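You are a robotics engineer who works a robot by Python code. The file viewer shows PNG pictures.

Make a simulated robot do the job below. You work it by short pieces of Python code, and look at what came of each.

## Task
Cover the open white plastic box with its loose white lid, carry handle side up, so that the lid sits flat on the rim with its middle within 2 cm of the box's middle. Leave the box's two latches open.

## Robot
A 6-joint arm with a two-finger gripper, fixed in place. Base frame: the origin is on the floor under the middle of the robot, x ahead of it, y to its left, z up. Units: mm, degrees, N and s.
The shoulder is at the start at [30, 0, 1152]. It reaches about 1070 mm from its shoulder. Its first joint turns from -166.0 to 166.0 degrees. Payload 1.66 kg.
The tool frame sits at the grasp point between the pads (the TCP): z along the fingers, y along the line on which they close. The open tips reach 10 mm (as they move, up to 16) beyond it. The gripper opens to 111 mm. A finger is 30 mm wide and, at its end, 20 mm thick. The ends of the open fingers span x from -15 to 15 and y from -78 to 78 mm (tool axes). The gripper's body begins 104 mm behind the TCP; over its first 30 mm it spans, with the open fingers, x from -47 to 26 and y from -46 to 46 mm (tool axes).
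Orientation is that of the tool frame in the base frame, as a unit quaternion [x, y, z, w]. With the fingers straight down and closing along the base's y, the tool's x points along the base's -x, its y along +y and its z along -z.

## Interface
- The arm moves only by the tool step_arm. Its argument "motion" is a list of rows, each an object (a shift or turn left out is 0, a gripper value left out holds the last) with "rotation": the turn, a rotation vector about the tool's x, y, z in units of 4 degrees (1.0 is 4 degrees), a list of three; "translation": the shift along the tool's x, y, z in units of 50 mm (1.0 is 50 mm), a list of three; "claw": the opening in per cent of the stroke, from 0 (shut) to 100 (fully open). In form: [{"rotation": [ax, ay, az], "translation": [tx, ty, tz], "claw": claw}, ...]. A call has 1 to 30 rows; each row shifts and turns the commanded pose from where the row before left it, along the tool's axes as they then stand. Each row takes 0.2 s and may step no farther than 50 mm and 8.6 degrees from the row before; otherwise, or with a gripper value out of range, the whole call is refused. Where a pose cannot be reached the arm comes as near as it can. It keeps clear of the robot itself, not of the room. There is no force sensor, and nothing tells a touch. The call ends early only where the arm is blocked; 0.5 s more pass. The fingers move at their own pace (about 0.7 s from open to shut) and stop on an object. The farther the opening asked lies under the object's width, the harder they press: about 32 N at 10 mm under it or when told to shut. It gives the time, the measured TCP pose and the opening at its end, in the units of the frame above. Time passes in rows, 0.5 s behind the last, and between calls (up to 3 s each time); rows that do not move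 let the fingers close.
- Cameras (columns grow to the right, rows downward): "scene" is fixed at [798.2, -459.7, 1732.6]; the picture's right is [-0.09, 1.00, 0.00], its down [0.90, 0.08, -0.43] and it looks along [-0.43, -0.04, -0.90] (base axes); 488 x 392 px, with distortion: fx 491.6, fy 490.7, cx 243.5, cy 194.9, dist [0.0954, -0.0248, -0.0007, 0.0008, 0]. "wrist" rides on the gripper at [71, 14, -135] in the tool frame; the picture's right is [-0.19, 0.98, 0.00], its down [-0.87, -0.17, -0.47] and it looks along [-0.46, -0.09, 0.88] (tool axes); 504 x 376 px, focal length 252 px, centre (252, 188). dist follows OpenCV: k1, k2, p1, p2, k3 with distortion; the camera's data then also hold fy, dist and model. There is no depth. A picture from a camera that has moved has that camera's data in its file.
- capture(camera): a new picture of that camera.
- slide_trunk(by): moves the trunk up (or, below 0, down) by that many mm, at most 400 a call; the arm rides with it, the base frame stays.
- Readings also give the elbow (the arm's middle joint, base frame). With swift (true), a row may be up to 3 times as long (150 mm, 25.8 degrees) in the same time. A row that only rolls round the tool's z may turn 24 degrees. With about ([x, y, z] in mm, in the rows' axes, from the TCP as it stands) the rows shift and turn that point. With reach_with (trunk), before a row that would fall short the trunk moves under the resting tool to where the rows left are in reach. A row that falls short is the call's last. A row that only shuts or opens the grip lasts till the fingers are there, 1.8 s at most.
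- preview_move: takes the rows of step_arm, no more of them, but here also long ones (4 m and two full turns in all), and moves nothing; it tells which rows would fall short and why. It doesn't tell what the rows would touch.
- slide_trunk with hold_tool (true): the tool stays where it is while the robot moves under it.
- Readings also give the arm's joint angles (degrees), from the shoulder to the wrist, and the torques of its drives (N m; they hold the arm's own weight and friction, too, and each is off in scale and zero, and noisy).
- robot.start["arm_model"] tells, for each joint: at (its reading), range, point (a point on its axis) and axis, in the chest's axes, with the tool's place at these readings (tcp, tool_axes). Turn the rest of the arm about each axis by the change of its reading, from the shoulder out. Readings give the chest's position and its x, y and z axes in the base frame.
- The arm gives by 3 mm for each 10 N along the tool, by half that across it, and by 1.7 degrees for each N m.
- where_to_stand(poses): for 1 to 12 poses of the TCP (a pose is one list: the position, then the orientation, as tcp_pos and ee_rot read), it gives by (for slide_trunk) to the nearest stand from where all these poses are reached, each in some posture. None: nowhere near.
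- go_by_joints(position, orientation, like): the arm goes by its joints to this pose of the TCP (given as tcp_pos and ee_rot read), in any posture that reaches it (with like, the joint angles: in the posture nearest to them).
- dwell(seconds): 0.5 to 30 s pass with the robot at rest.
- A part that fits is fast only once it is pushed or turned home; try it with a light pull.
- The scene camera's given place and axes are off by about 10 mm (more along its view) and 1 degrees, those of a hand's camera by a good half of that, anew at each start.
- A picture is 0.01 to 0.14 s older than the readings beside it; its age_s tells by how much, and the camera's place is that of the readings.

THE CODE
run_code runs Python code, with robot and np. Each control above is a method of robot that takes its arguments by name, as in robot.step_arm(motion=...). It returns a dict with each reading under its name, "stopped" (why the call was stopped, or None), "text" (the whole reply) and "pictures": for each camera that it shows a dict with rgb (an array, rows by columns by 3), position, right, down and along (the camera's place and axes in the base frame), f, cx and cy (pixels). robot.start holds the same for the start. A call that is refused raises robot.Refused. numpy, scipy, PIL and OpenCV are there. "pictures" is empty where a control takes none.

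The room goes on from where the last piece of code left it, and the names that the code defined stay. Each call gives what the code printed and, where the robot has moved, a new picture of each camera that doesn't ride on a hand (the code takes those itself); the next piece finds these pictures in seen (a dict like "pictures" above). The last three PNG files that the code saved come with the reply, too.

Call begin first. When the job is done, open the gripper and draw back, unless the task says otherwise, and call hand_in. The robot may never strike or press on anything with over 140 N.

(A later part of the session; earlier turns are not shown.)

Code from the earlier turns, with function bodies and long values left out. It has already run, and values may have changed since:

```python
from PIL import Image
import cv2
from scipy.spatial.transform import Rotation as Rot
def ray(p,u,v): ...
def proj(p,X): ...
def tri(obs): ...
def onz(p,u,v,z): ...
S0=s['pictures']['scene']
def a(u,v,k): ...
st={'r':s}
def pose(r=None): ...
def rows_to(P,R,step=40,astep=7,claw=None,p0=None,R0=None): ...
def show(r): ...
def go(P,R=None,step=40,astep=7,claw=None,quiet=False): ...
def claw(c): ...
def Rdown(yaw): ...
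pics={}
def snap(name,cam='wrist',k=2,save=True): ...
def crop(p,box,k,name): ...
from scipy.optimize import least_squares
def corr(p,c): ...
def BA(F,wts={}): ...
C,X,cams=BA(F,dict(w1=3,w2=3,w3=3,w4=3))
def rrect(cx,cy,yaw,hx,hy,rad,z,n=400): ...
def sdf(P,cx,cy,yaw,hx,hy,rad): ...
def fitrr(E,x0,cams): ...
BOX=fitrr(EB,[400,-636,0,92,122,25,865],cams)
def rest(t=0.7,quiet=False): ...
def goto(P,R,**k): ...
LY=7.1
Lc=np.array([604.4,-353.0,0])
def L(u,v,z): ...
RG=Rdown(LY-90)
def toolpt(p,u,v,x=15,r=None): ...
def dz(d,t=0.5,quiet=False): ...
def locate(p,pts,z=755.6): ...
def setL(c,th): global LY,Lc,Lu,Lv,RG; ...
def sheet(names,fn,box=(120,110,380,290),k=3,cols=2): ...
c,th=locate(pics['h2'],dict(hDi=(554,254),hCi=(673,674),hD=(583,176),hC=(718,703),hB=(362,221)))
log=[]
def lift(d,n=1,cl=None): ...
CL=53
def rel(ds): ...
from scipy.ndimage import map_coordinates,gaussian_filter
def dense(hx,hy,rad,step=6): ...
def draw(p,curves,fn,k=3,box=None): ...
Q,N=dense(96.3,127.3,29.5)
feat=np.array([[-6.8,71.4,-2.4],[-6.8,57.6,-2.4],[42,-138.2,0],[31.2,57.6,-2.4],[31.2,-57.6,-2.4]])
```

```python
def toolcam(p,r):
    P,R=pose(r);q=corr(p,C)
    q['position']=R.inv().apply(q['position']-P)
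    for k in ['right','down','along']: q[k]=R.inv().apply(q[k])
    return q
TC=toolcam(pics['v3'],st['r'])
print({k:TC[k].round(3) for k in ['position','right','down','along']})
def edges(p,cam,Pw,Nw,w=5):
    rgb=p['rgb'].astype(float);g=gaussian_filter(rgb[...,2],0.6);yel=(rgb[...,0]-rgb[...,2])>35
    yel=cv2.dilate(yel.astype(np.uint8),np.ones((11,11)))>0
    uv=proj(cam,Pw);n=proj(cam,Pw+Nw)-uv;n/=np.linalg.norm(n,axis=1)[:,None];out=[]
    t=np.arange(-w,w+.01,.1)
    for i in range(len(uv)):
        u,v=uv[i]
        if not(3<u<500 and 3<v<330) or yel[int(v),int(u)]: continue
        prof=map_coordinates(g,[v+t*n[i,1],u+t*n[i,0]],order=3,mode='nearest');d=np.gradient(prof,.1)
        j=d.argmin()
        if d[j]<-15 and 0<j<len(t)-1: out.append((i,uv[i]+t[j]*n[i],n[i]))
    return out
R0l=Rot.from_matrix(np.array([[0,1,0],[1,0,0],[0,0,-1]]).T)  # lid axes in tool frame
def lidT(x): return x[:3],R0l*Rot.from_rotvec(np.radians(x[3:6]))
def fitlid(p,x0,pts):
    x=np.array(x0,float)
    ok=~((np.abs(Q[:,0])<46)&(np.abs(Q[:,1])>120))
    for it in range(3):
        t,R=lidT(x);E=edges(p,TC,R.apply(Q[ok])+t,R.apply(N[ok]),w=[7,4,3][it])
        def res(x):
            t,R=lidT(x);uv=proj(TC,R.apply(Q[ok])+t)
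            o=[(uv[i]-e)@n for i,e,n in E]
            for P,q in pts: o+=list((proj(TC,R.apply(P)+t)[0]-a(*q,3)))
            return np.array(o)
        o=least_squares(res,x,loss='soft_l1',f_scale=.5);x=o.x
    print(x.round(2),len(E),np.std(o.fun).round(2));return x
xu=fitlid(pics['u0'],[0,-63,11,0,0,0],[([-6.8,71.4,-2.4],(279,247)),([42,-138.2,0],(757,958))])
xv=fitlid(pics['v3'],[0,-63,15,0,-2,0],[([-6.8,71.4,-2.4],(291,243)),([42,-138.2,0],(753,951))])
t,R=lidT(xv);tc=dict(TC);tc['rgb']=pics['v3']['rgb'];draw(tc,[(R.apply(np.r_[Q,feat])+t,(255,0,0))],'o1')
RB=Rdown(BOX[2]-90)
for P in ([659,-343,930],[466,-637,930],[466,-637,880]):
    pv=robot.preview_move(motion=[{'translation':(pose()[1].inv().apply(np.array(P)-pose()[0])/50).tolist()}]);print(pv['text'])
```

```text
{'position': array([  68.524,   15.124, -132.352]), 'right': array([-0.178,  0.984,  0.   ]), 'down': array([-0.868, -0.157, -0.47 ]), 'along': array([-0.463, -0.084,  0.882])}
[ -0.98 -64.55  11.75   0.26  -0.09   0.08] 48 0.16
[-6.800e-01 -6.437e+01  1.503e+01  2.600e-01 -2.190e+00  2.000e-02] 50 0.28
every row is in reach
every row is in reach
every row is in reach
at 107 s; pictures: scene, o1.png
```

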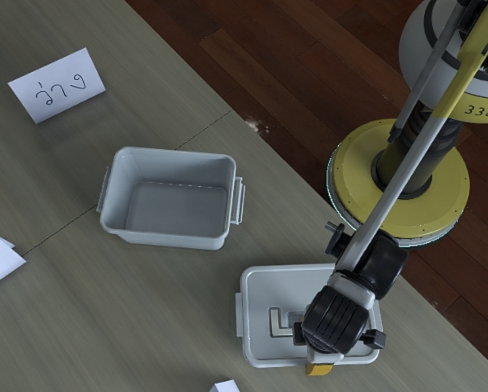

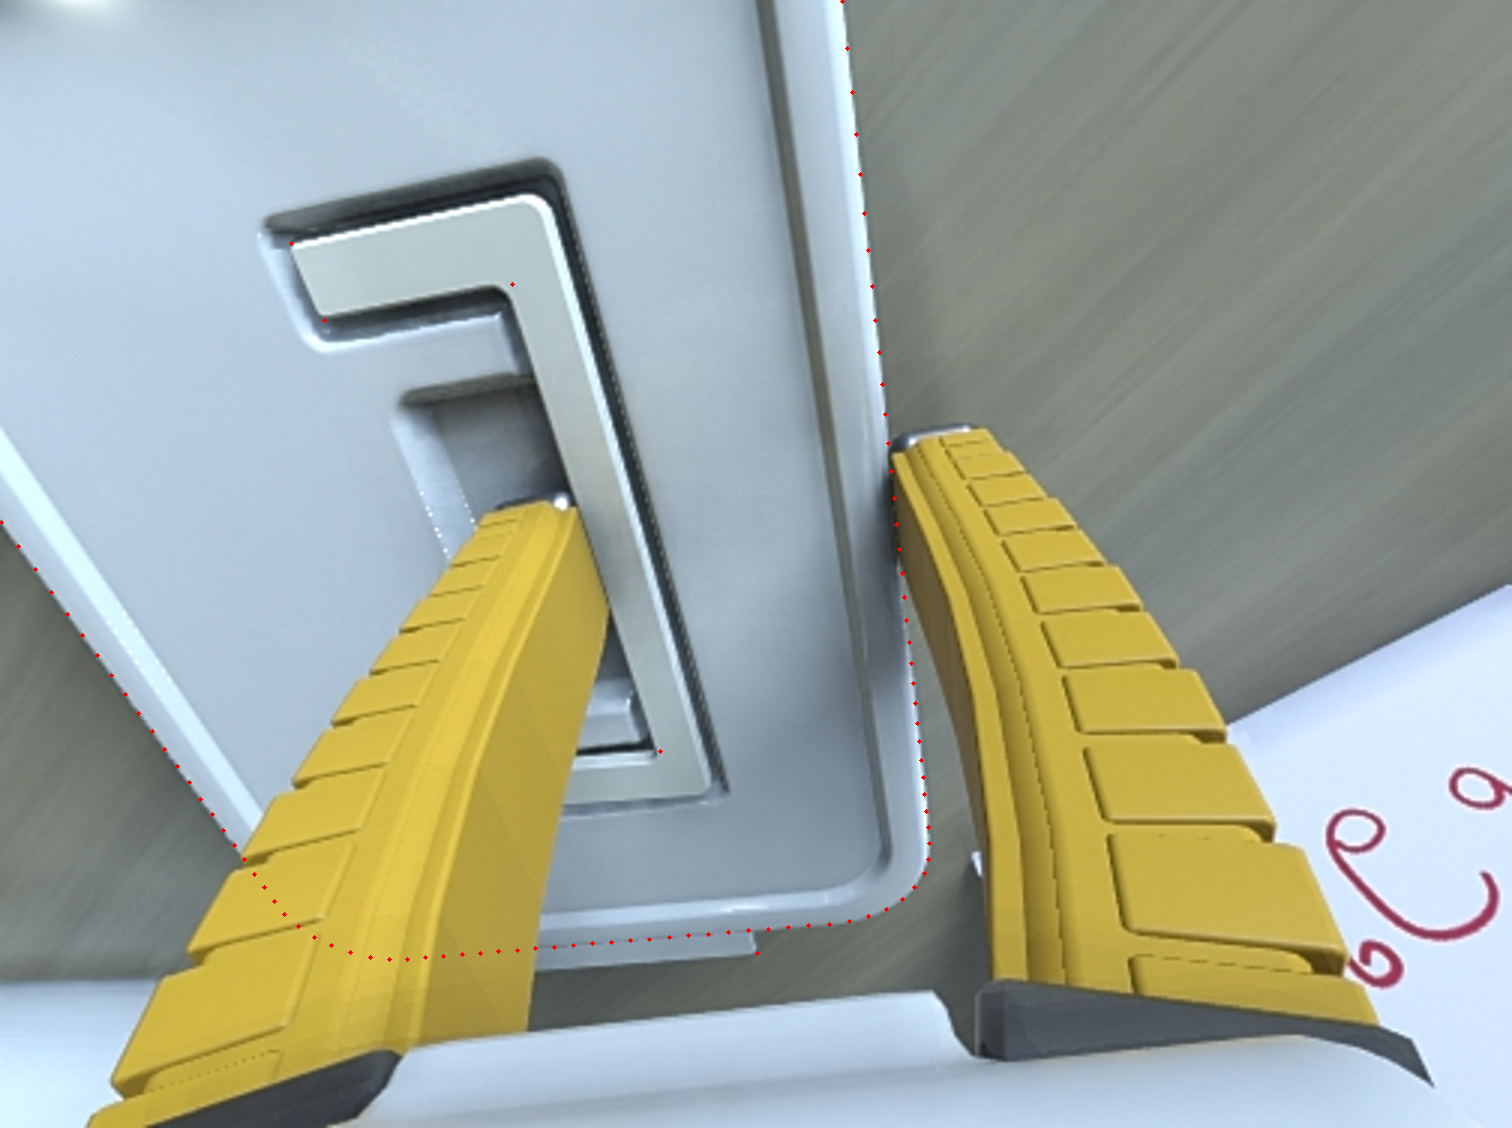

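```python
def smooth(P,R,v=9,amax=1.5):
    p0,R0=pose();P=np.array(P,float);rv=(R0.inv()*R).as_rotvec()
    n=int(np.ceil(max(np.linalg.norm(P-p0)/v,np.degrees(np.linalg.norm(rv))/amax,1)))+3
    w=np.minimum(np.minimum(np.arange(1,n+1),np.arange(n,0,-1)),4).astype(float);w/=w.sum()
    rows=[];Rc=R0
    for f in w:
        rows.append({'translation':(Rc.inv().apply((P-p0)*f)/50).tolist(),'rotation':(np.degrees(rv)*f/4).tolist(),'claw':CL});Rc=Rc*Rot.from_rotvec(rv*f)
    assert n<=30,n
    r=robot.step_arm(motion=rows);st['r']=r
    r2=rest(0.5,quiet=True);print(r['width'],r['stopped']);show(r2);return r2
def held(): return abs(st['r']['width']-62.4)<1
def tcp_for(c,yaw,x):
    t,Rl=lidT(x);Rw=Rot.from_euler('z',yaw,degrees=True);R=Rw*Rl.inv()
    return np.array(c,float)-R.apply(t),R
P,R=pose()
smooth(P+[0,0,45],R,v=6)
if held(): smooth([P[0]-15,P[1],930],R,v=7)
snap('c1',k=2);print(held())
```

```text
62.4 None
t 109.6 pos [658.3, -342.2, 839.5] rot [0.663, 0.749, -0.001, 0.002] w 62.4 stopped None 
  q [28.5, 66.4, 0.0, 128.0, -0.2, 89.8, 54.6] tau [-0.78, -29.18, -1.47, -8.85, -0.07, 0.0, -0.13]
62.4 None
t 113.9 pos [645.7, -344.0, 930.9] rot [0.663, 0.749, -0.001, 0.002] w 62.4 stopped None 
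  q [29.1, 55.9, 0.0, 121.7, -0.2, 89.8, 54.0] tau [-0.86, -28.26, -1.58, -9.25, -0.11, -0.01, -0.14]
True
at 114 s; pictures: scene, c1.png
```

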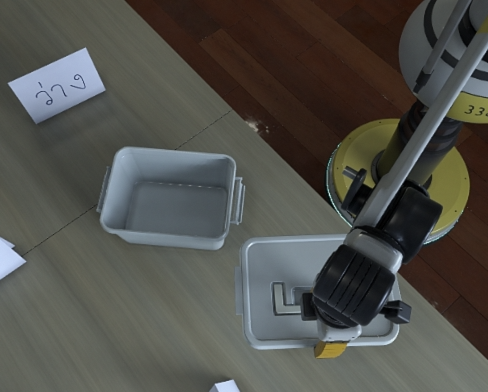

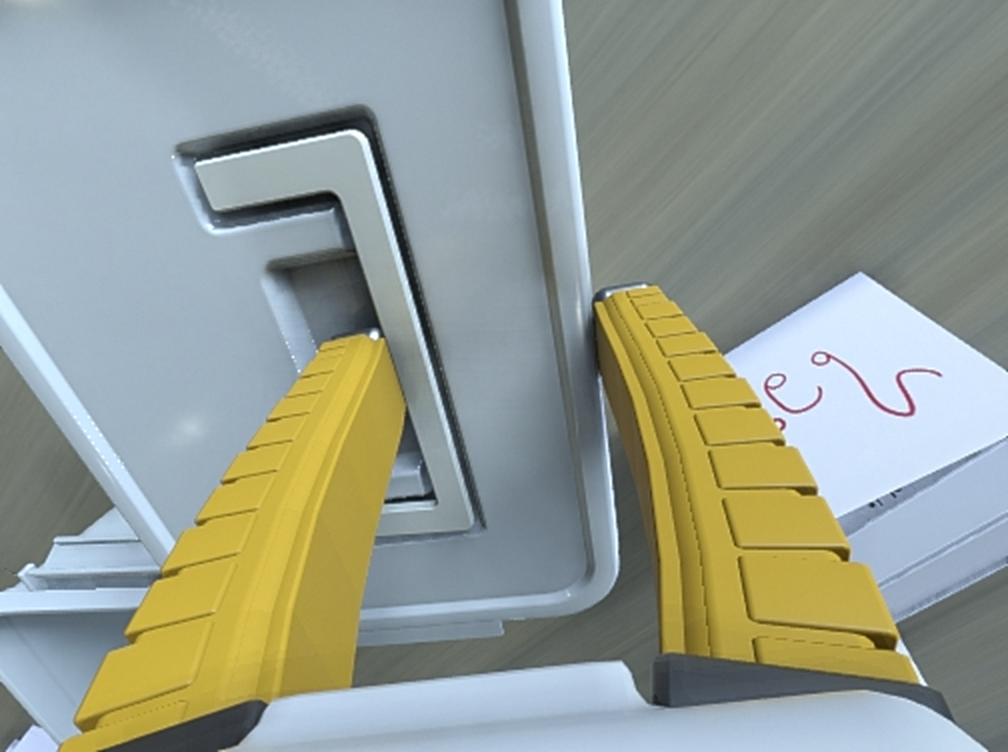

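```python
P1,R1=tcp_for([BOX[0],BOX[1]+130,915],BOX[2],xv);print(P1,R1.as_quat())
smooth(P1,R1,v=11)
snap('c2',save=False)
QB,NB=dense(BOX[3],BOX[4],BOX[5])
def boxw(z=None): return Rot.from_euler('z',BOX[2],degrees=True).apply(QB)+[BOX[0],BOX[1],BOX[6] if z is None else z]
draw(corr(pics['c2'],C),[(boxw(),(255,0,0))],'o1')
```

```text
[ 467.06215577 -506.19691031  927.5559247 ] [-0.71164908 -0.70227096  0.01507293  0.01199554]
62.4 None
t 119.8 pos [467.1, -506.5, 926.5] rot [0.712, 0.702, -0.012, -0.013] w 62.4 stopped None 
  q [48.6, 52.2, 0.0, 126.2, -1.6, 91.3, 42.1] tau [-1.25, -27.08, -1.46, -8.54, -0.07, 0.02, -0.12]
at 120 s; pictures: scene, o1.png
```

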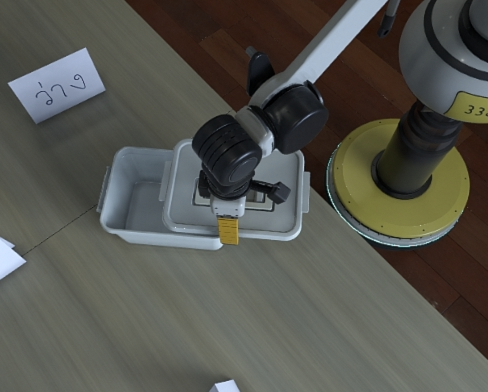

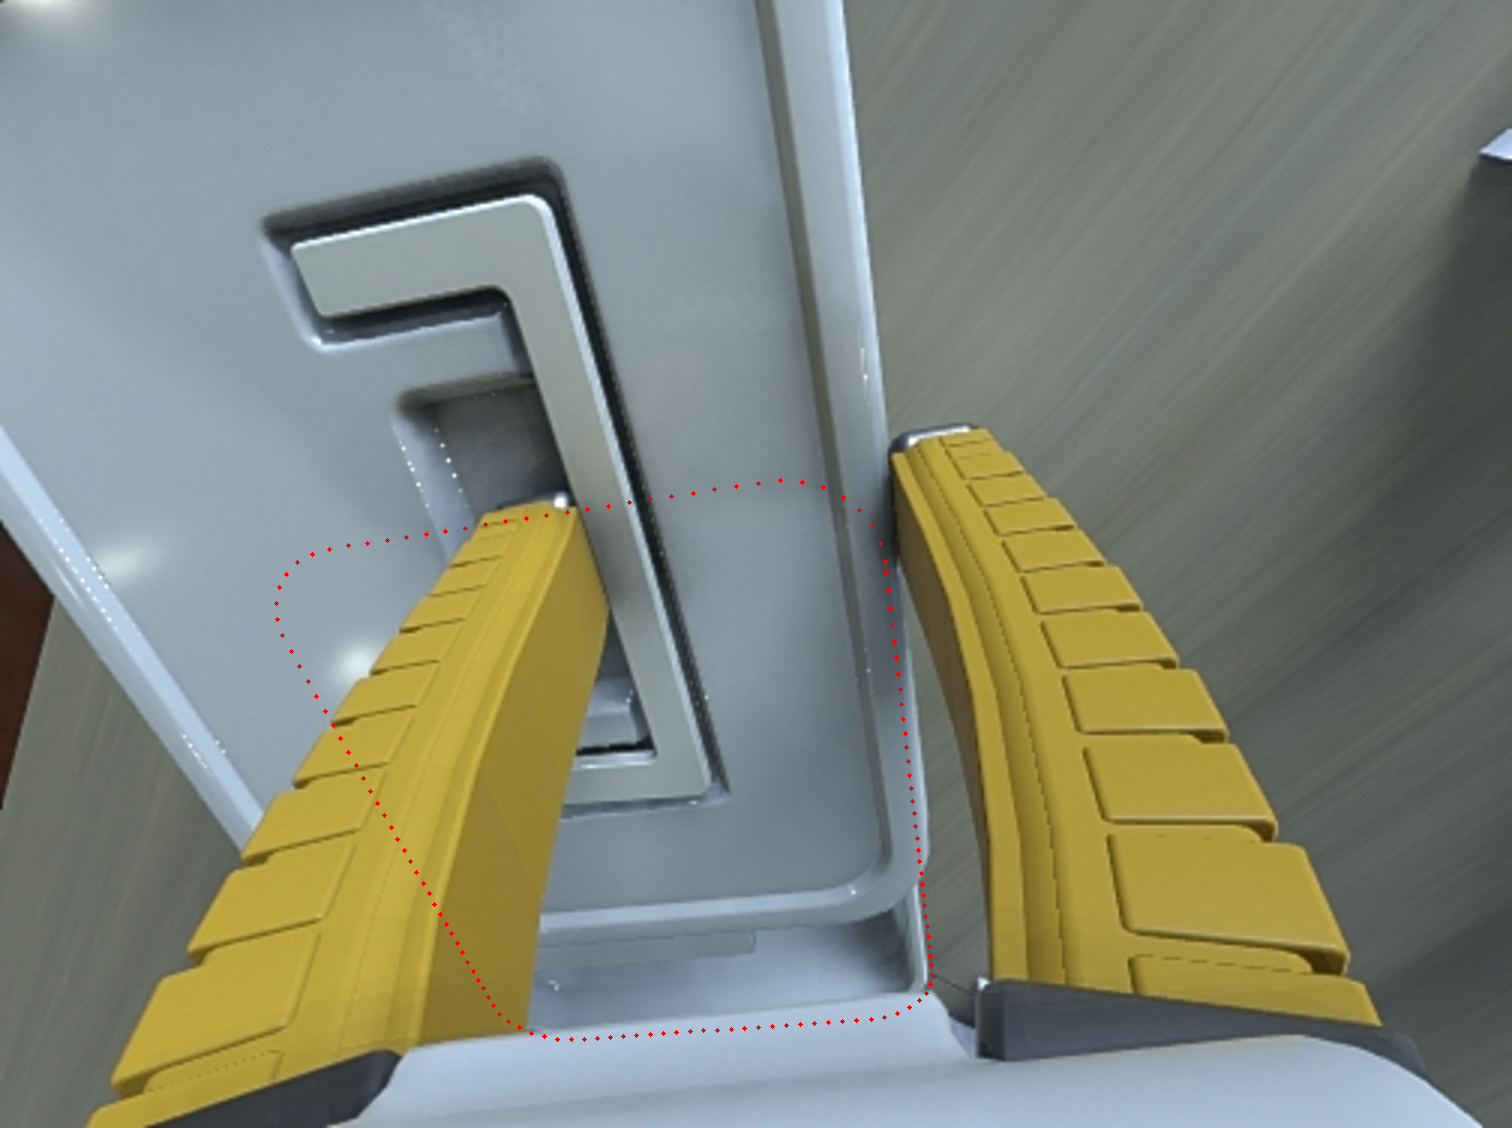

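```python
P1,R1=tcp_for([BOX[0],BOX[1],912],BOX[2],xv)
smooth(P1,R1,v=10)
P1,R1=tcp_for([BOX[0],BOX[1],895],BOX[2],xv)
smooth(P1,R1,v=5)
snap('c3',save=False)
def lidworld(x):
    P,R=pose();t,Rl=lidT(x);c=P+R.apply(t);e=(R*Rl).as_euler('ZYX',degrees=True);print('lid centre',c.round(1),'yaw,pitch,roll',e.round(2),' box',BOX[[0,1,2,6]].round(1));return c,e
xc=fitlid(pics['c3'],xv,[([-6.8,71.4,-2.4],(291,243))])
lidworld(xv);lidworld(xc)
draw(corr(pics['c3'],C),[(boxw(),(255,0,0))],'o1')
crop(robot.capture(camera='scene')['pictures']['scene'],(70,110,290,280),6,'sc')
```

```text
62.4 None
t 123.8 pos [464.6, -638.4, 925.0] rot [0.711, 0.703, -0.018, -0.013] w 62.4 stopped None 
  q [54.9, 69.0, 0.0, 108.9, -2.3, 91.0, 35.7] tau [-1.83, -31.38, -1.56, -10.05, -0.06, 0.03, -0.13]
62.4 None
t 126.0 pos [469.0, -633.8, 908.6] rot [0.711, 0.702, -0.015, -0.009] w 62.4 stopped None 
  q [54.7, 69.6, 0.0, 111.1, -1.8, 90.7, 35.9] tau [-1.34, -31.46, -1.18, -10.02, -0.1, -0.03, -0.14]
[-6.900e-01 -6.439e+01  1.522e+01  2.200e-01 -2.400e+00  6.000e-02] 50 0.23
lid centre [ 404.2 -633.8  895.8] yaw,pitch,roll [-0.71 -0.25 -0.24]  box [ 4.022e+02 -6.361e+02 -7.000e-01  8.711e+02]
lid centre [ 404.1 -633.8  895.6] yaw,pitch,roll [-0.66 -0.45 -0.28]  box [ 4.022e+02 -6.361e+02 -7.000e-01  8.711e+02]
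at 126 s; pictures: scene, o1.png, sc.png
```

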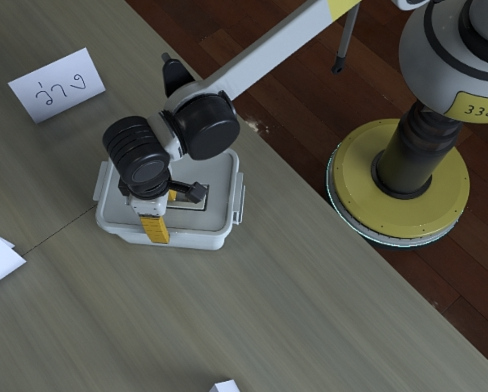

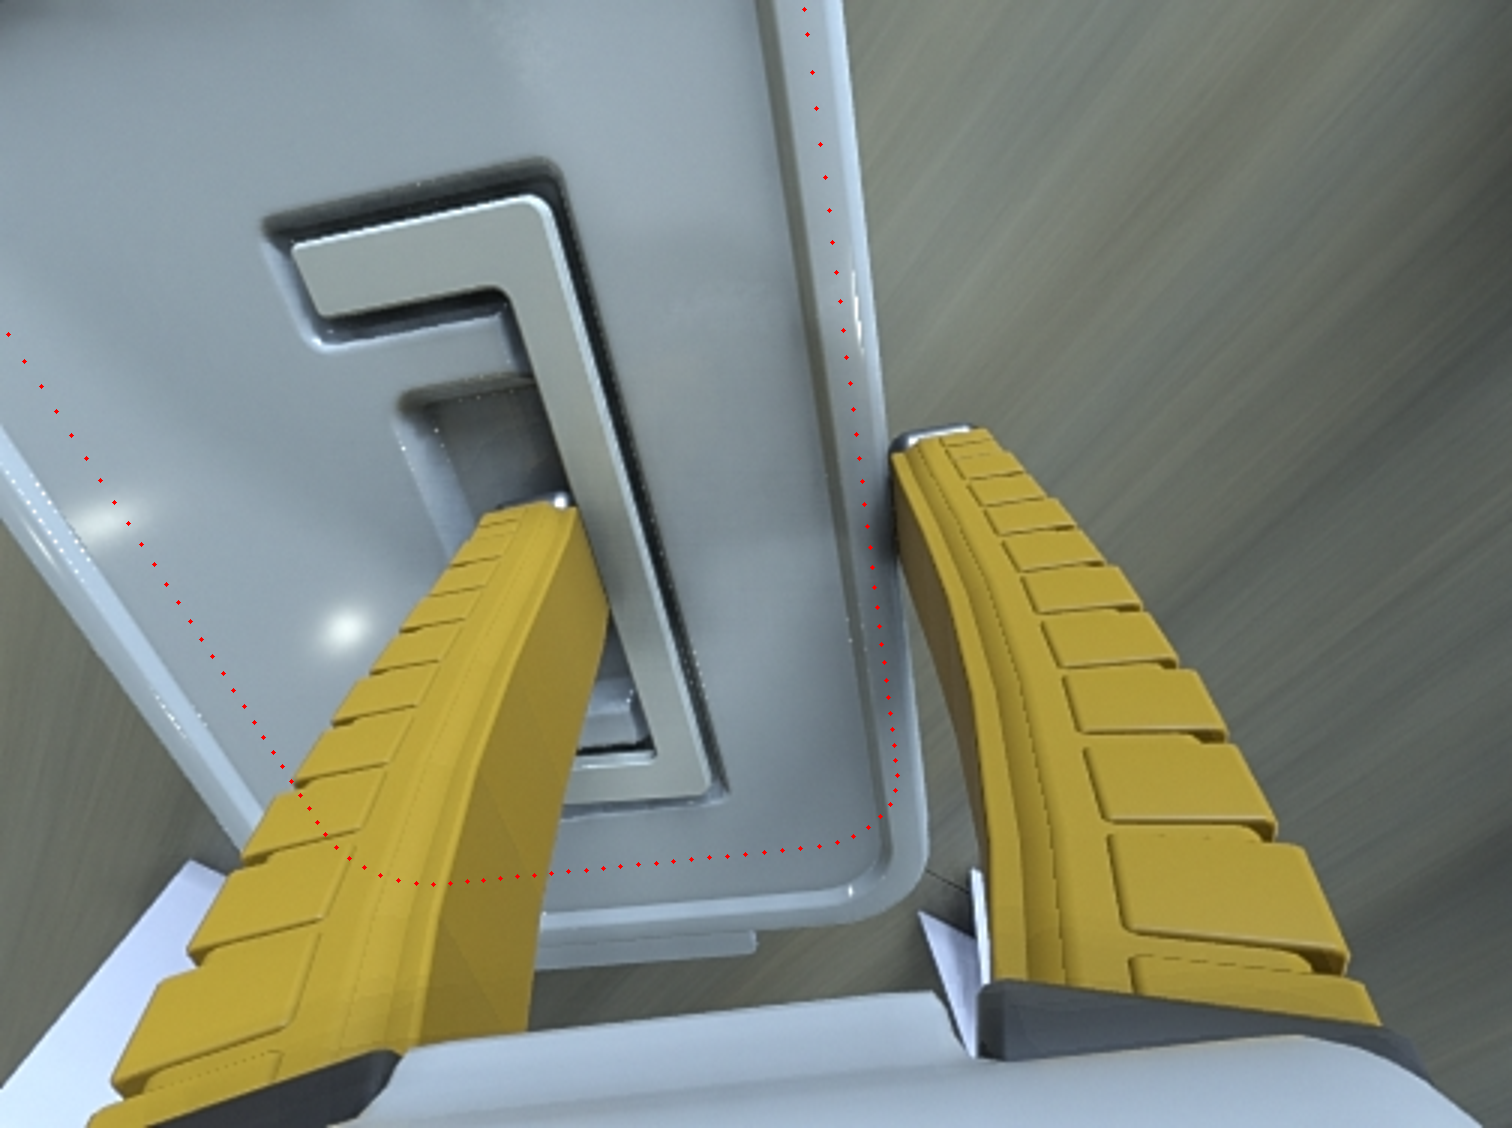

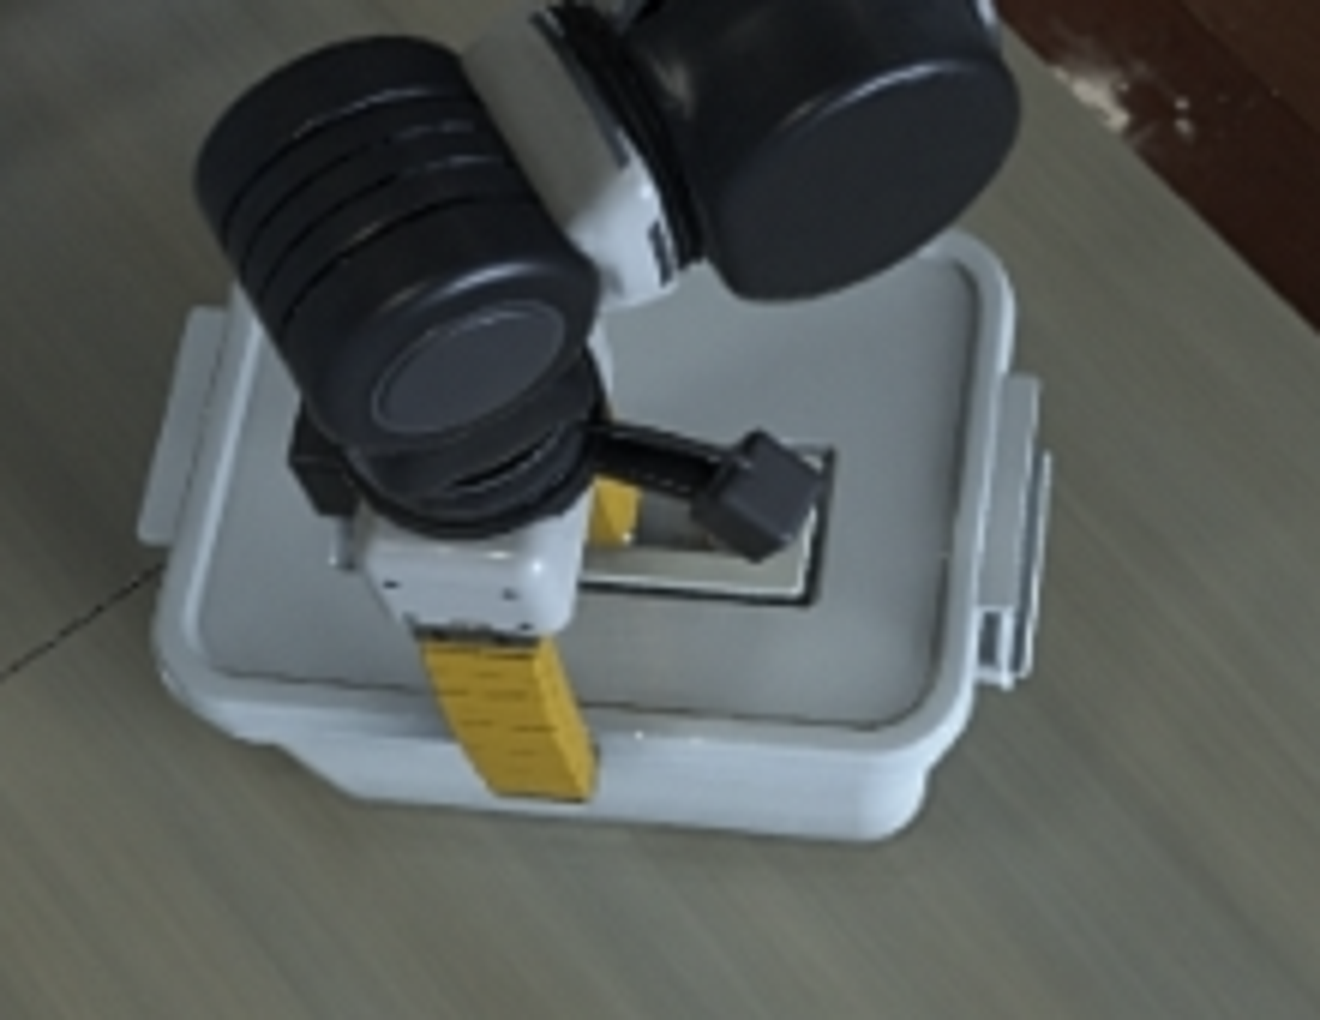

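```python
def stepw(d,n=2):
    P,R=pose()
    r=robot.step_arm(motion=[{'translation':(R.inv().apply(np.array(d,float)/n)/50).tolist(),'claw':CL}]*n);st['r']=r
    r=rest(0.5,quiet=True);print(r['tcp_pos'],r['width'],r['joint torques'],r['stopped']);return r
def look():
    global xc
    p=snap('cur',save=False);xc=fitlid(p,xc,[]);return lidworld(xc)
def fitlid(p,x0,pts):
    x=np.array(x0,float);xp=x.copy()
    ok=~((np.abs(Q[:,0])<46)&(np.abs(Q[:,1])>120))
    for it in range(3):
        t,R=lidT(x);E=edges(p,TC,R.apply(Q[ok])+t,R.apply(N[ok]),w=[7,4,3][it])
        def res(x):
            t,R=lidT(x);uv=proj(TC,R.apply(Q[ok])+t)
            o=[(uv[i]-e)@n for i,e,n in E]+list((x-xp)*[.3,.1,.05,.3,.05,.1])
            for P,q in pts: o+=list((proj(TC,R.apply(P)+t)[0]-a(*q,3)))
            return np.array(o)
        o=least_squares(res,x,loss='soft_l1',f_scale=.5);x=o.x
    print('  in hand',x.round(2),len(E),np.std(o.fun).round(2));return x
np.set_printoptions(suppress=True)
stepw([-1.8,-2.2,-2]);look()
for i in range(3): stepw([0,0,-2]);look()
```

```text
[466.2, -635.5, 905.6] 62.4 [-1.3, -31.91, -1.33, -9.52, -0.17, -0.02, -0.16] None
  in hand [ -2.02 -64.26  15.98   0.12  -2.06   0.07] 51 0.21
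lid centre [ 401.4 -636.9  891.8] yaw,pitch,roll [-0.57 -0.11 -0.38]  box [ 402.2 -636.1   -0.7  871.1]
[465.9, -635.5, 904.0] 62.4 [-1.21, -31.38, -1.48, -10.03, -0.05, -0.06, -0.13] None
  in hand [ -3.12 -64.17  16.28   0.2   -1.73   0.08] 51 0.2
lid centre [ 401.2 -638.   889.9] yaw,pitch,roll [-0.57  0.22 -0.29]  box [ 402.2 -636.1   -0.7  871.1]
[467.2, -635.3, 899.4] 62.4 [-1.24, -31.95, -1.67, -9.95, -0.13, -0.01, -0.12] None
  in hand [ -3.57 -64.12  16.51   0.18  -1.59   0.06] 50 0.21
lid centre [ 402.5 -638.3  885.1] yaw,pitch,roll [-0.58  0.35 -0.31]  box [ 402.2 -636.1   -0.7  871.1]
[466.1, -636.7, 900.7] 62.4 [-1.28, -31.79, -1.19, -9.75, -0.08, 0.03, -0.04] None
  in hand [ -4.05 -64.06  16.62   0.22  -1.41   0.06] 51 0.21
lid centre [ 401.5 -640.2  886.3] yaw,pitch,roll [-0.59  0.54 -0.27]  box [ 402.2 -636.1   -0.7  871.1]
at 131 s; pictures: scene
```

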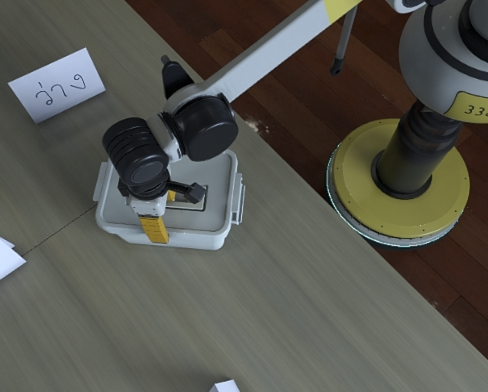

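```python
def track(p,ref,uv,h=9,w=8):
    g0=cv2.resize(cv2.cvtColor(ref['rgb'],cv2.COLOR_RGB2GRAY),None,fx=3,fy=3,interpolation=cv2.INTER_CUBIC)
    g1=cv2.resize(cv2.cvtColor(p['rgb'],cv2.COLOR_RGB2GRAY),None,fx=3,fy=3,interpolation=cv2.INTER_CUBIC)
    u,v=uv;h*=3;w*=3
    m=cv2.matchTemplate(g1[v-h-w:v+h+w,u-h-w:u+h+w],g0[v-h:v+h,u-h:u+h],cv2.TM_CCOEFF_NORMED)
    j,i=np.unravel_index(m.argmax(),m.shape);return (u+i-w,v+j-w)
def look():
    global xc
    p=snap('cur',save=False);hb=track(p,pics['c3'],(291,243));tb=track(p,pics['c3'],(753,951))
    print('  hB',hb,'tab',tb)
    xc=fitlid(p,xv,[([-6.8,71.4,-2.4],hb),([42,-138.2,0],tb)]);return lidworld(xc)
look()
stepw([0.5,-0.3,-2]);look()
for i in range(2): stepw([0,0,-2]);look()
```

```text
hB (np.int64(291), np.int64(243)) tab (np.int64(753), np.int64(951))
  in hand [ -0.65 -64.39  15.22   0.24  -2.41   0.04] 50 0.29
lid centre [ 401.2 -636.7  887.7] yaw,pitch,roll [-0.6  -0.47 -0.26]  box [ 402.2 -636.1   -0.7  871.1]
[467.3, -635.9, 898.4] 62.4 [-1.38, -31.53, -1.01, -9.5, -0.13, 0.0, 0.0] None
  hB (np.int64(291), np.int64(243)) tab (np.int64(753), np.int64(951))
  in hand [ -0.67 -64.39  15.22   0.27  -2.41   0.05] 50 0.29
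lid centre [ 402.4 -636.   885.4] yaw,pitch,roll [-0.59 -0.47 -0.23]  box [ 402.2 -636.1   -0.7  871.1]
[466.8, -635.8, 897.1] 62.4 [-1.18, -31.91, -1.42, -9.94, -0.14, 0.06, -0.14] None
  hB (np.int64(291), np.int64(243)) tab (np.int64(753), np.int64(951))
  in hand [ -0.65 -64.39  15.24   0.25  -2.41   0.05] 50 0.3
lid centre [ 401.9 -635.8  884.1] yaw,pitch,roll [-0.59 -0.47 -0.25]  box [ 402.2 -636.1   -0.7  871.1]
[466.0, -636.5, 895.5] 62.4 [-0.95, -31.4, -1.22, -9.59, -0.17, -0.01, -0.15] None
  hB (np.int64(291), np.int64(243)) tab (np.int64(753), np.int64(951))
  in hand [ -0.65 -64.39  15.23   0.25  -2.43   0.04] 50 0.29
lid centre [ 401.1 -636.5  882.5] yaw,pitch,roll [-0.6  -0.49 -0.25]  box [ 402.2 -636.1   -0.7  871.1]
at 134 s; pictures: scene
```

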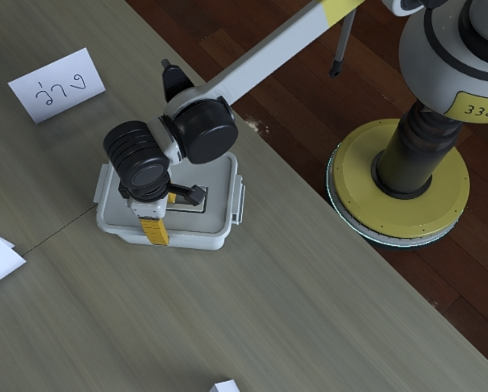

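```python
for i in range(6):
    stepw([0.4 if i==0 else 0,0,-1.8]);c,e=look()
    if xc[4]>-1.2 or abs(xc[3]-.25)>0.8 or st['r']['joint torques'][1]>-29: print('contact');break
snap('c4',k=2)
crop(robot.capture(camera='scene')['pictures']['scene'],(70,110,290,280),6,'sc')
```

```text
[467.3, -636.9, 891.6] 62.4 [-0.88, -32.12, -1.74, -9.76, -0.12, -0.03, -0.15] None
  hB (np.int64(291), np.int64(243)) tab (np.int64(753), np.int64(951))
  in hand [ -0.66 -64.4   15.21   0.27  -2.47   0.04] 50 0.3
lid centre [ 402.4 -637.   878.6] yaw,pitch,roll [-0.6  -0.52 -0.22]  box [ 402.2 -636.1   -0.7  871.1]
[466.4, -637.6, 890.8] 62.4 [-1.33, -31.77, -1.45, -9.85, -0.08, -0.05, -0.14] None
  hB (np.int64(291), np.int64(243)) tab (np.int64(753), np.int64(951))
  in hand [ -0.66 -64.39  15.22   0.27  -2.45   0.05] 50 0.3
lid centre [ 401.5 -637.6  877.8] yaw,pitch,roll [-0.59 -0.51 -0.23]  box [ 402.2 -636.1   -0.7  871.1]
[466.9, -636.9, 888.6] 62.4 [-0.95, -31.44, -1.28, -10.21, -0.11, -0.03, -0.11] None
  hB (np.int64(291), np.int64(243)) tab (np.int64(753), np.int64(951))
  in hand [ -0.66 -64.39  15.23   0.27  -2.46   0.06] 50 0.3
lid centre [ 402.  -637.   875.6] yaw,pitch,roll [-0.59 -0.52 -0.22]  box [ 402.2 -636.1   -0.7  871.1]
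[466.9, -634.9, 887.4] 62.4 [-1.67, -31.5, -1.12, -9.8, -0.16, -0.07, -0.16] None
  hB (np.int64(291), np.int64(243)) tab (np.int64(753), np.int64(951))
  in hand [ -0.65 -64.39  15.2    0.21  -2.33   0.05] 50 0.29
lid centre [ 402.  -634.9  874.4] yaw,pitch,roll [-0.59 -0.39 -0.29]  box [ 402.2 -636.1   -0.7  871.1]
[466.8, -635.4, 885.9] 62.4 [-1.38, -31.57, -1.79, -9.78, -0.15, 0.02, -0.09] None
  hB (np.int64(289), np.int64(243)) tab (np.int64(752), np.int64(952))
  in hand [ -0.6  -64.46  14.62   0.18  -2.01   0.05] 50 0.32
lid centre [ 401.9 -635.6  873.4] yaw,pitch,roll [-0.43 -0.15 -0.39]  box [ 402.2 -636.1   -0.7  871.1]
[466.2, -636.2, 883.9] 62.4 [-1.55, -31.64, -1.14, -9.52, -0.11, -0.11, -0.18] None
  hB (np.int64(289), np.int64(243)) tab (np.int64(752), np.int64(952))
  in hand [ -0.59 -64.46  14.65   0.17  -2.     0.04] 50 0.32
lid centre [ 401.3 -636.3  871.4] yaw,pitch,roll [-0.52 -0.06 -0.33]  box [ 402.2 -636.1   -0.7  871.1]
at 141 s; pictures: scene, c4.png, sc.png
```

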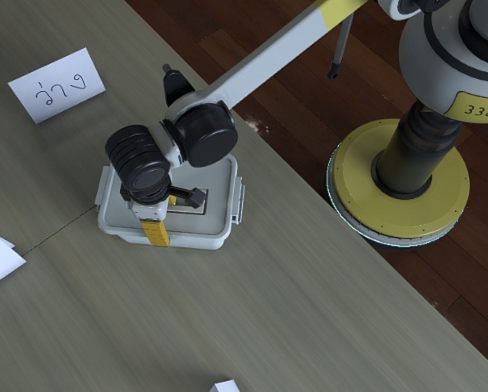

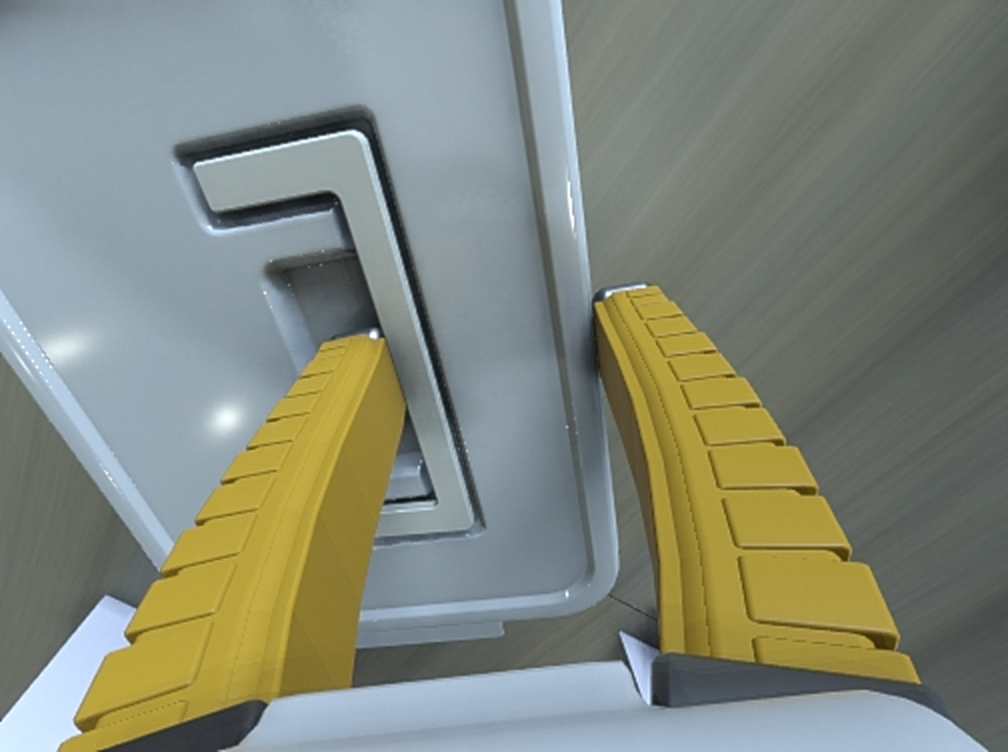

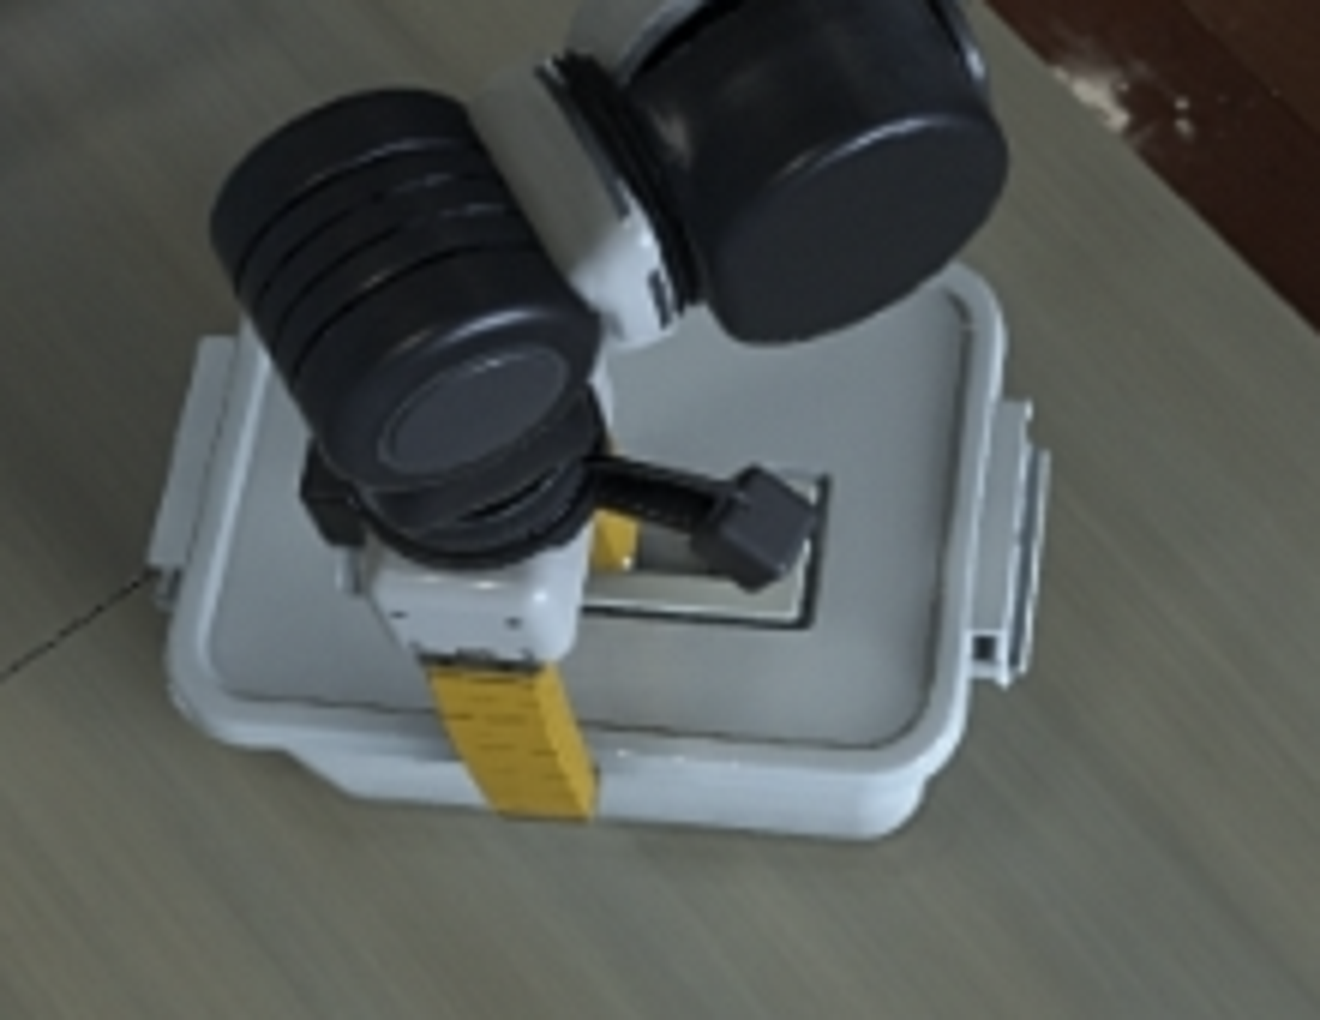

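```python
for i in range(3):
    stepw([0,0,-1.5]);c,e=look()
    if xc[4]>-1.2 or abs(xc[3]-.25)>0.8 or st['r']['joint torques'][1]>-30: print('contact');break
```

```text
[466.4, -637.5, 882.6] 62.4 [-1.52, -31.96, -1.16, -9.72, -0.1, -0.07, -0.16] None
  hB (np.int64(286), np.int64(244)) tab (np.int64(752), np.int64(953))
  in hand [ -0.66 -64.55  14.02   0.25  -1.67   0.06] 50 0.3
lid centre [ 401.4 -637.5  870.8] yaw,pitch,roll [-0.58  0.28 -0.24]  box [ 402.2 -636.1   -0.7  871.1]
[465.7, -637.3, 881.9] 62.4 [-1.13, -30.92, -1.39, -9.62, -0.21, 0.1, -0.08] None
  hB (np.int64(284), np.int64(244)) tab (np.int64(752), np.int64(953))
  in hand [ -0.63 -64.62  13.64   0.38  -1.56   0.08] 49 0.47
lid centre [ 400.7 -637.3  870.3] yaw,pitch,roll [-0.57  0.22 -0.11]  box [ 402.2 -636.1   -0.7  871.1]
[466.8, -636.8, 881.7] 63.3 [-1.41, -29.75, -1.28, -8.35, -0.1, 0.19, -0.1] None
  hB (np.int64(282), np.int64(245)) tab (np.int64(752), np.int64(954))
  in hand [ -0.71 -64.69  13.19   0.44  -1.57   0.07] 49 0.3
lid centre [ 401.7 -636.9  870.5] yaw,pitch,roll [-0.58  0.21 -0.22]  box [ 402.2 -636.1   -0.7  871.1]
contact
at 145 s; pictures: scene
```

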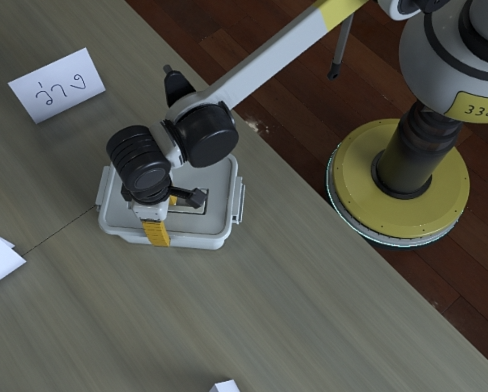

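```python
stepw([0,0,1.5])
CL=65
claw(65);rest()
snap('r1',save=False)
stepw([0,0,4]);stepw([0,0,8]);snap('r2',save=False);stepw([0,0,40],n=4)
snap('r3',save=False)
sheet(['cur','r1','r2','r3'],'cmp',box=(0,0,390,340),k=2)
```

```text
[466.1, -636.8, 882.0] 62.7 [-1.3, -31.25, -1.15, -9.42, -0.05, -0.03, -0.21] None
t 146.8 pos [466.1, -636.8, 882.0] rot [0.711, 0.703, -0.014, -0.009] w 72.2 stopped None 
  q [55.0, 72.4, 0.0, 112.9, -1.8, 90.7, 35.7] tau [-1.35, -30.96, -1.26, -9.72, -0.11, -0.02, -0.19]
t 147.5 pos [466.2, -636.8, 882.0] rot [0.711, 0.703, -0.014, -0.009] w 72.2 stopped None 
  q [55.0, 72.4, 0.0, 112.9, -1.8, 90.7, 35.7] tau [-1.34, -31.01, -1.51, -8.79, -0.08, -0.12, -0.15]
[468.6, -637.3, 886.0] 72.2 [-1.57, -31.01, -1.31, -9.45, -0.13, 0.0, -0.16] None
[467.8, -636.2, 891.6] 72.2 [-1.07, -31.18, -1.63, -9.4, -0.06, -0.04, -0.04] None
[467.7, -639.5, 931.6] 72.2 [-1.13, -31.12, -1.38, -9.58, 0.0, -0.08, -0.16] None
at 152 s; pictures: scene, cmp.png
```

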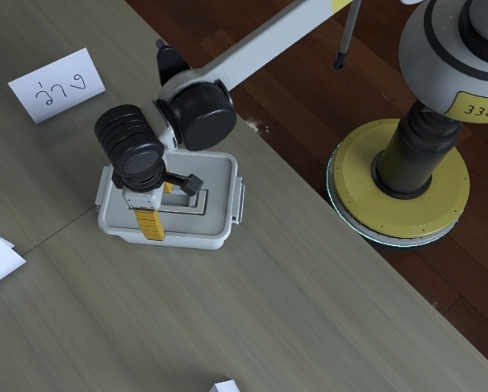

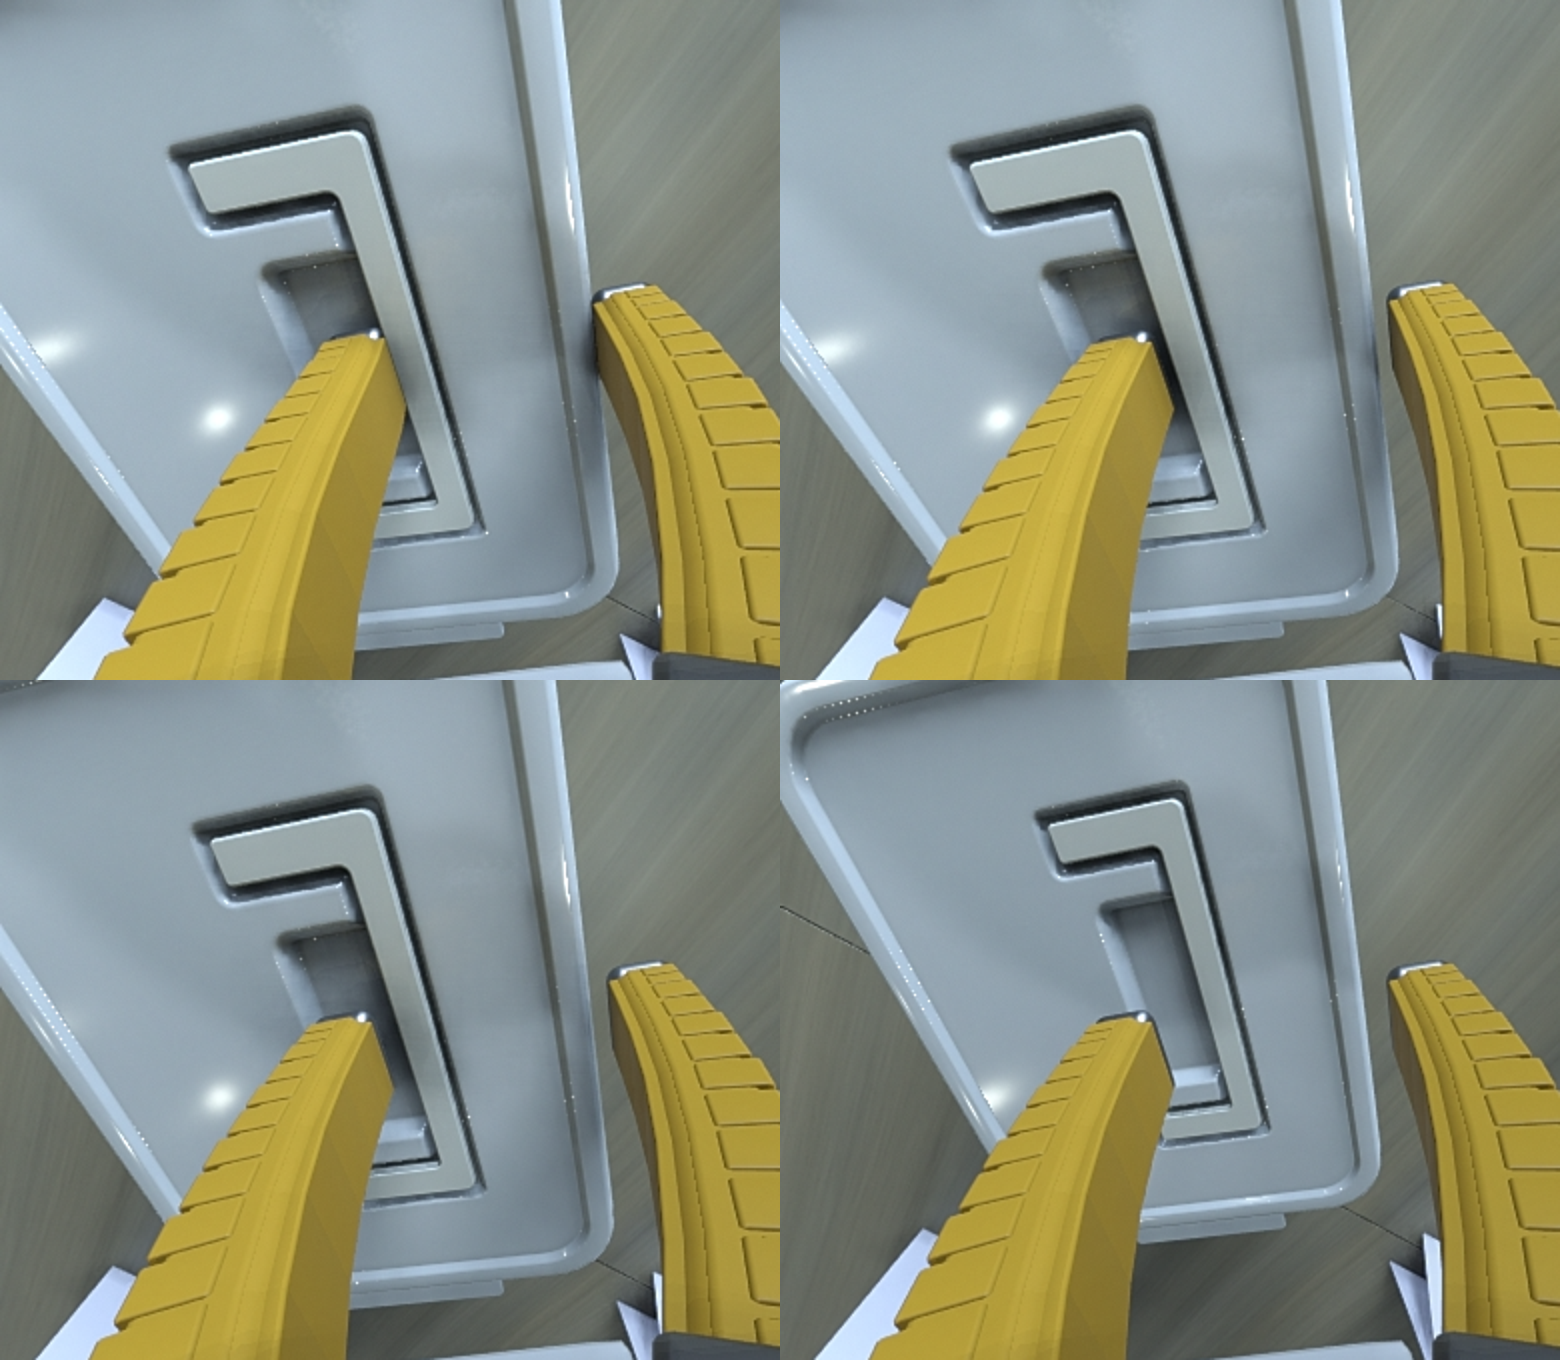

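```python
P,R=pose()
go(P+[0,0,70],R,quiet=True);claw(100);rest(quiet=True)
go([380,-620,1020],Rdown(0),quiet=True);rest(1)
snap('f1',k=3)
go([420,-480,1000],Rdown(-90),quiet=True);rest(quiet=True)
Rt=Rot.from_euler('z',-90,degrees=True)*Rot.from_euler('y',-40,degrees=True)*Rdown(0)
go([430,-430,900],Rt,quiet=True);rest(1)
snap('f2',k=3)
sc=robot.capture(camera='scene')['pictures']['scene']
W=Image.new('RGB',(1500,700))
for i,p in enumerate([S0,sc]): W.paste(Image.fromarray(p['rgb']).crop((90,130,255,270)).resize((750,636),Image.BICUBIC),(750*i,0))
W.save('sc.png')
```

```text
t 153.3 pos [469.9, -637.6, 1002.8] rot [0.711, 0.703, -0.014, -0.01] w 110.7 stopped None 
  q [54.8, 64.6, 0.0, 100.0, -1.8, 90.8, 35.9] tau [-1.42, -30.99, -1.34, -9.8, -0.05, -0.07, -0.08]
t 158.1 pos [379.0, -618.1, 1018.5] rot [0.003, 1.0, -0.002, -0.003] w 110.7 stopped None 
  q [60.4, 50.0, 0.0, 111.0, -0.3, 90.0, -60.0] tau [-1.19, -27.99, -1.13, -9.41, -0.08, -0.1, -0.14]
t 164.4 pos [428.0, -432.2, 899.8] rot [0.663, 0.666, -0.24, 0.245] w 110.7 stopped None 
  q [34.4, 45.2, 0.0, 160.5, -34.6, 68.4, 62.2] tau [-1.01, -20.87, -1.04, -4.98, -0.58, -0.68, -0.15]
at 164 s; pictures: scene, f1.png, f2.png, sc.png
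```

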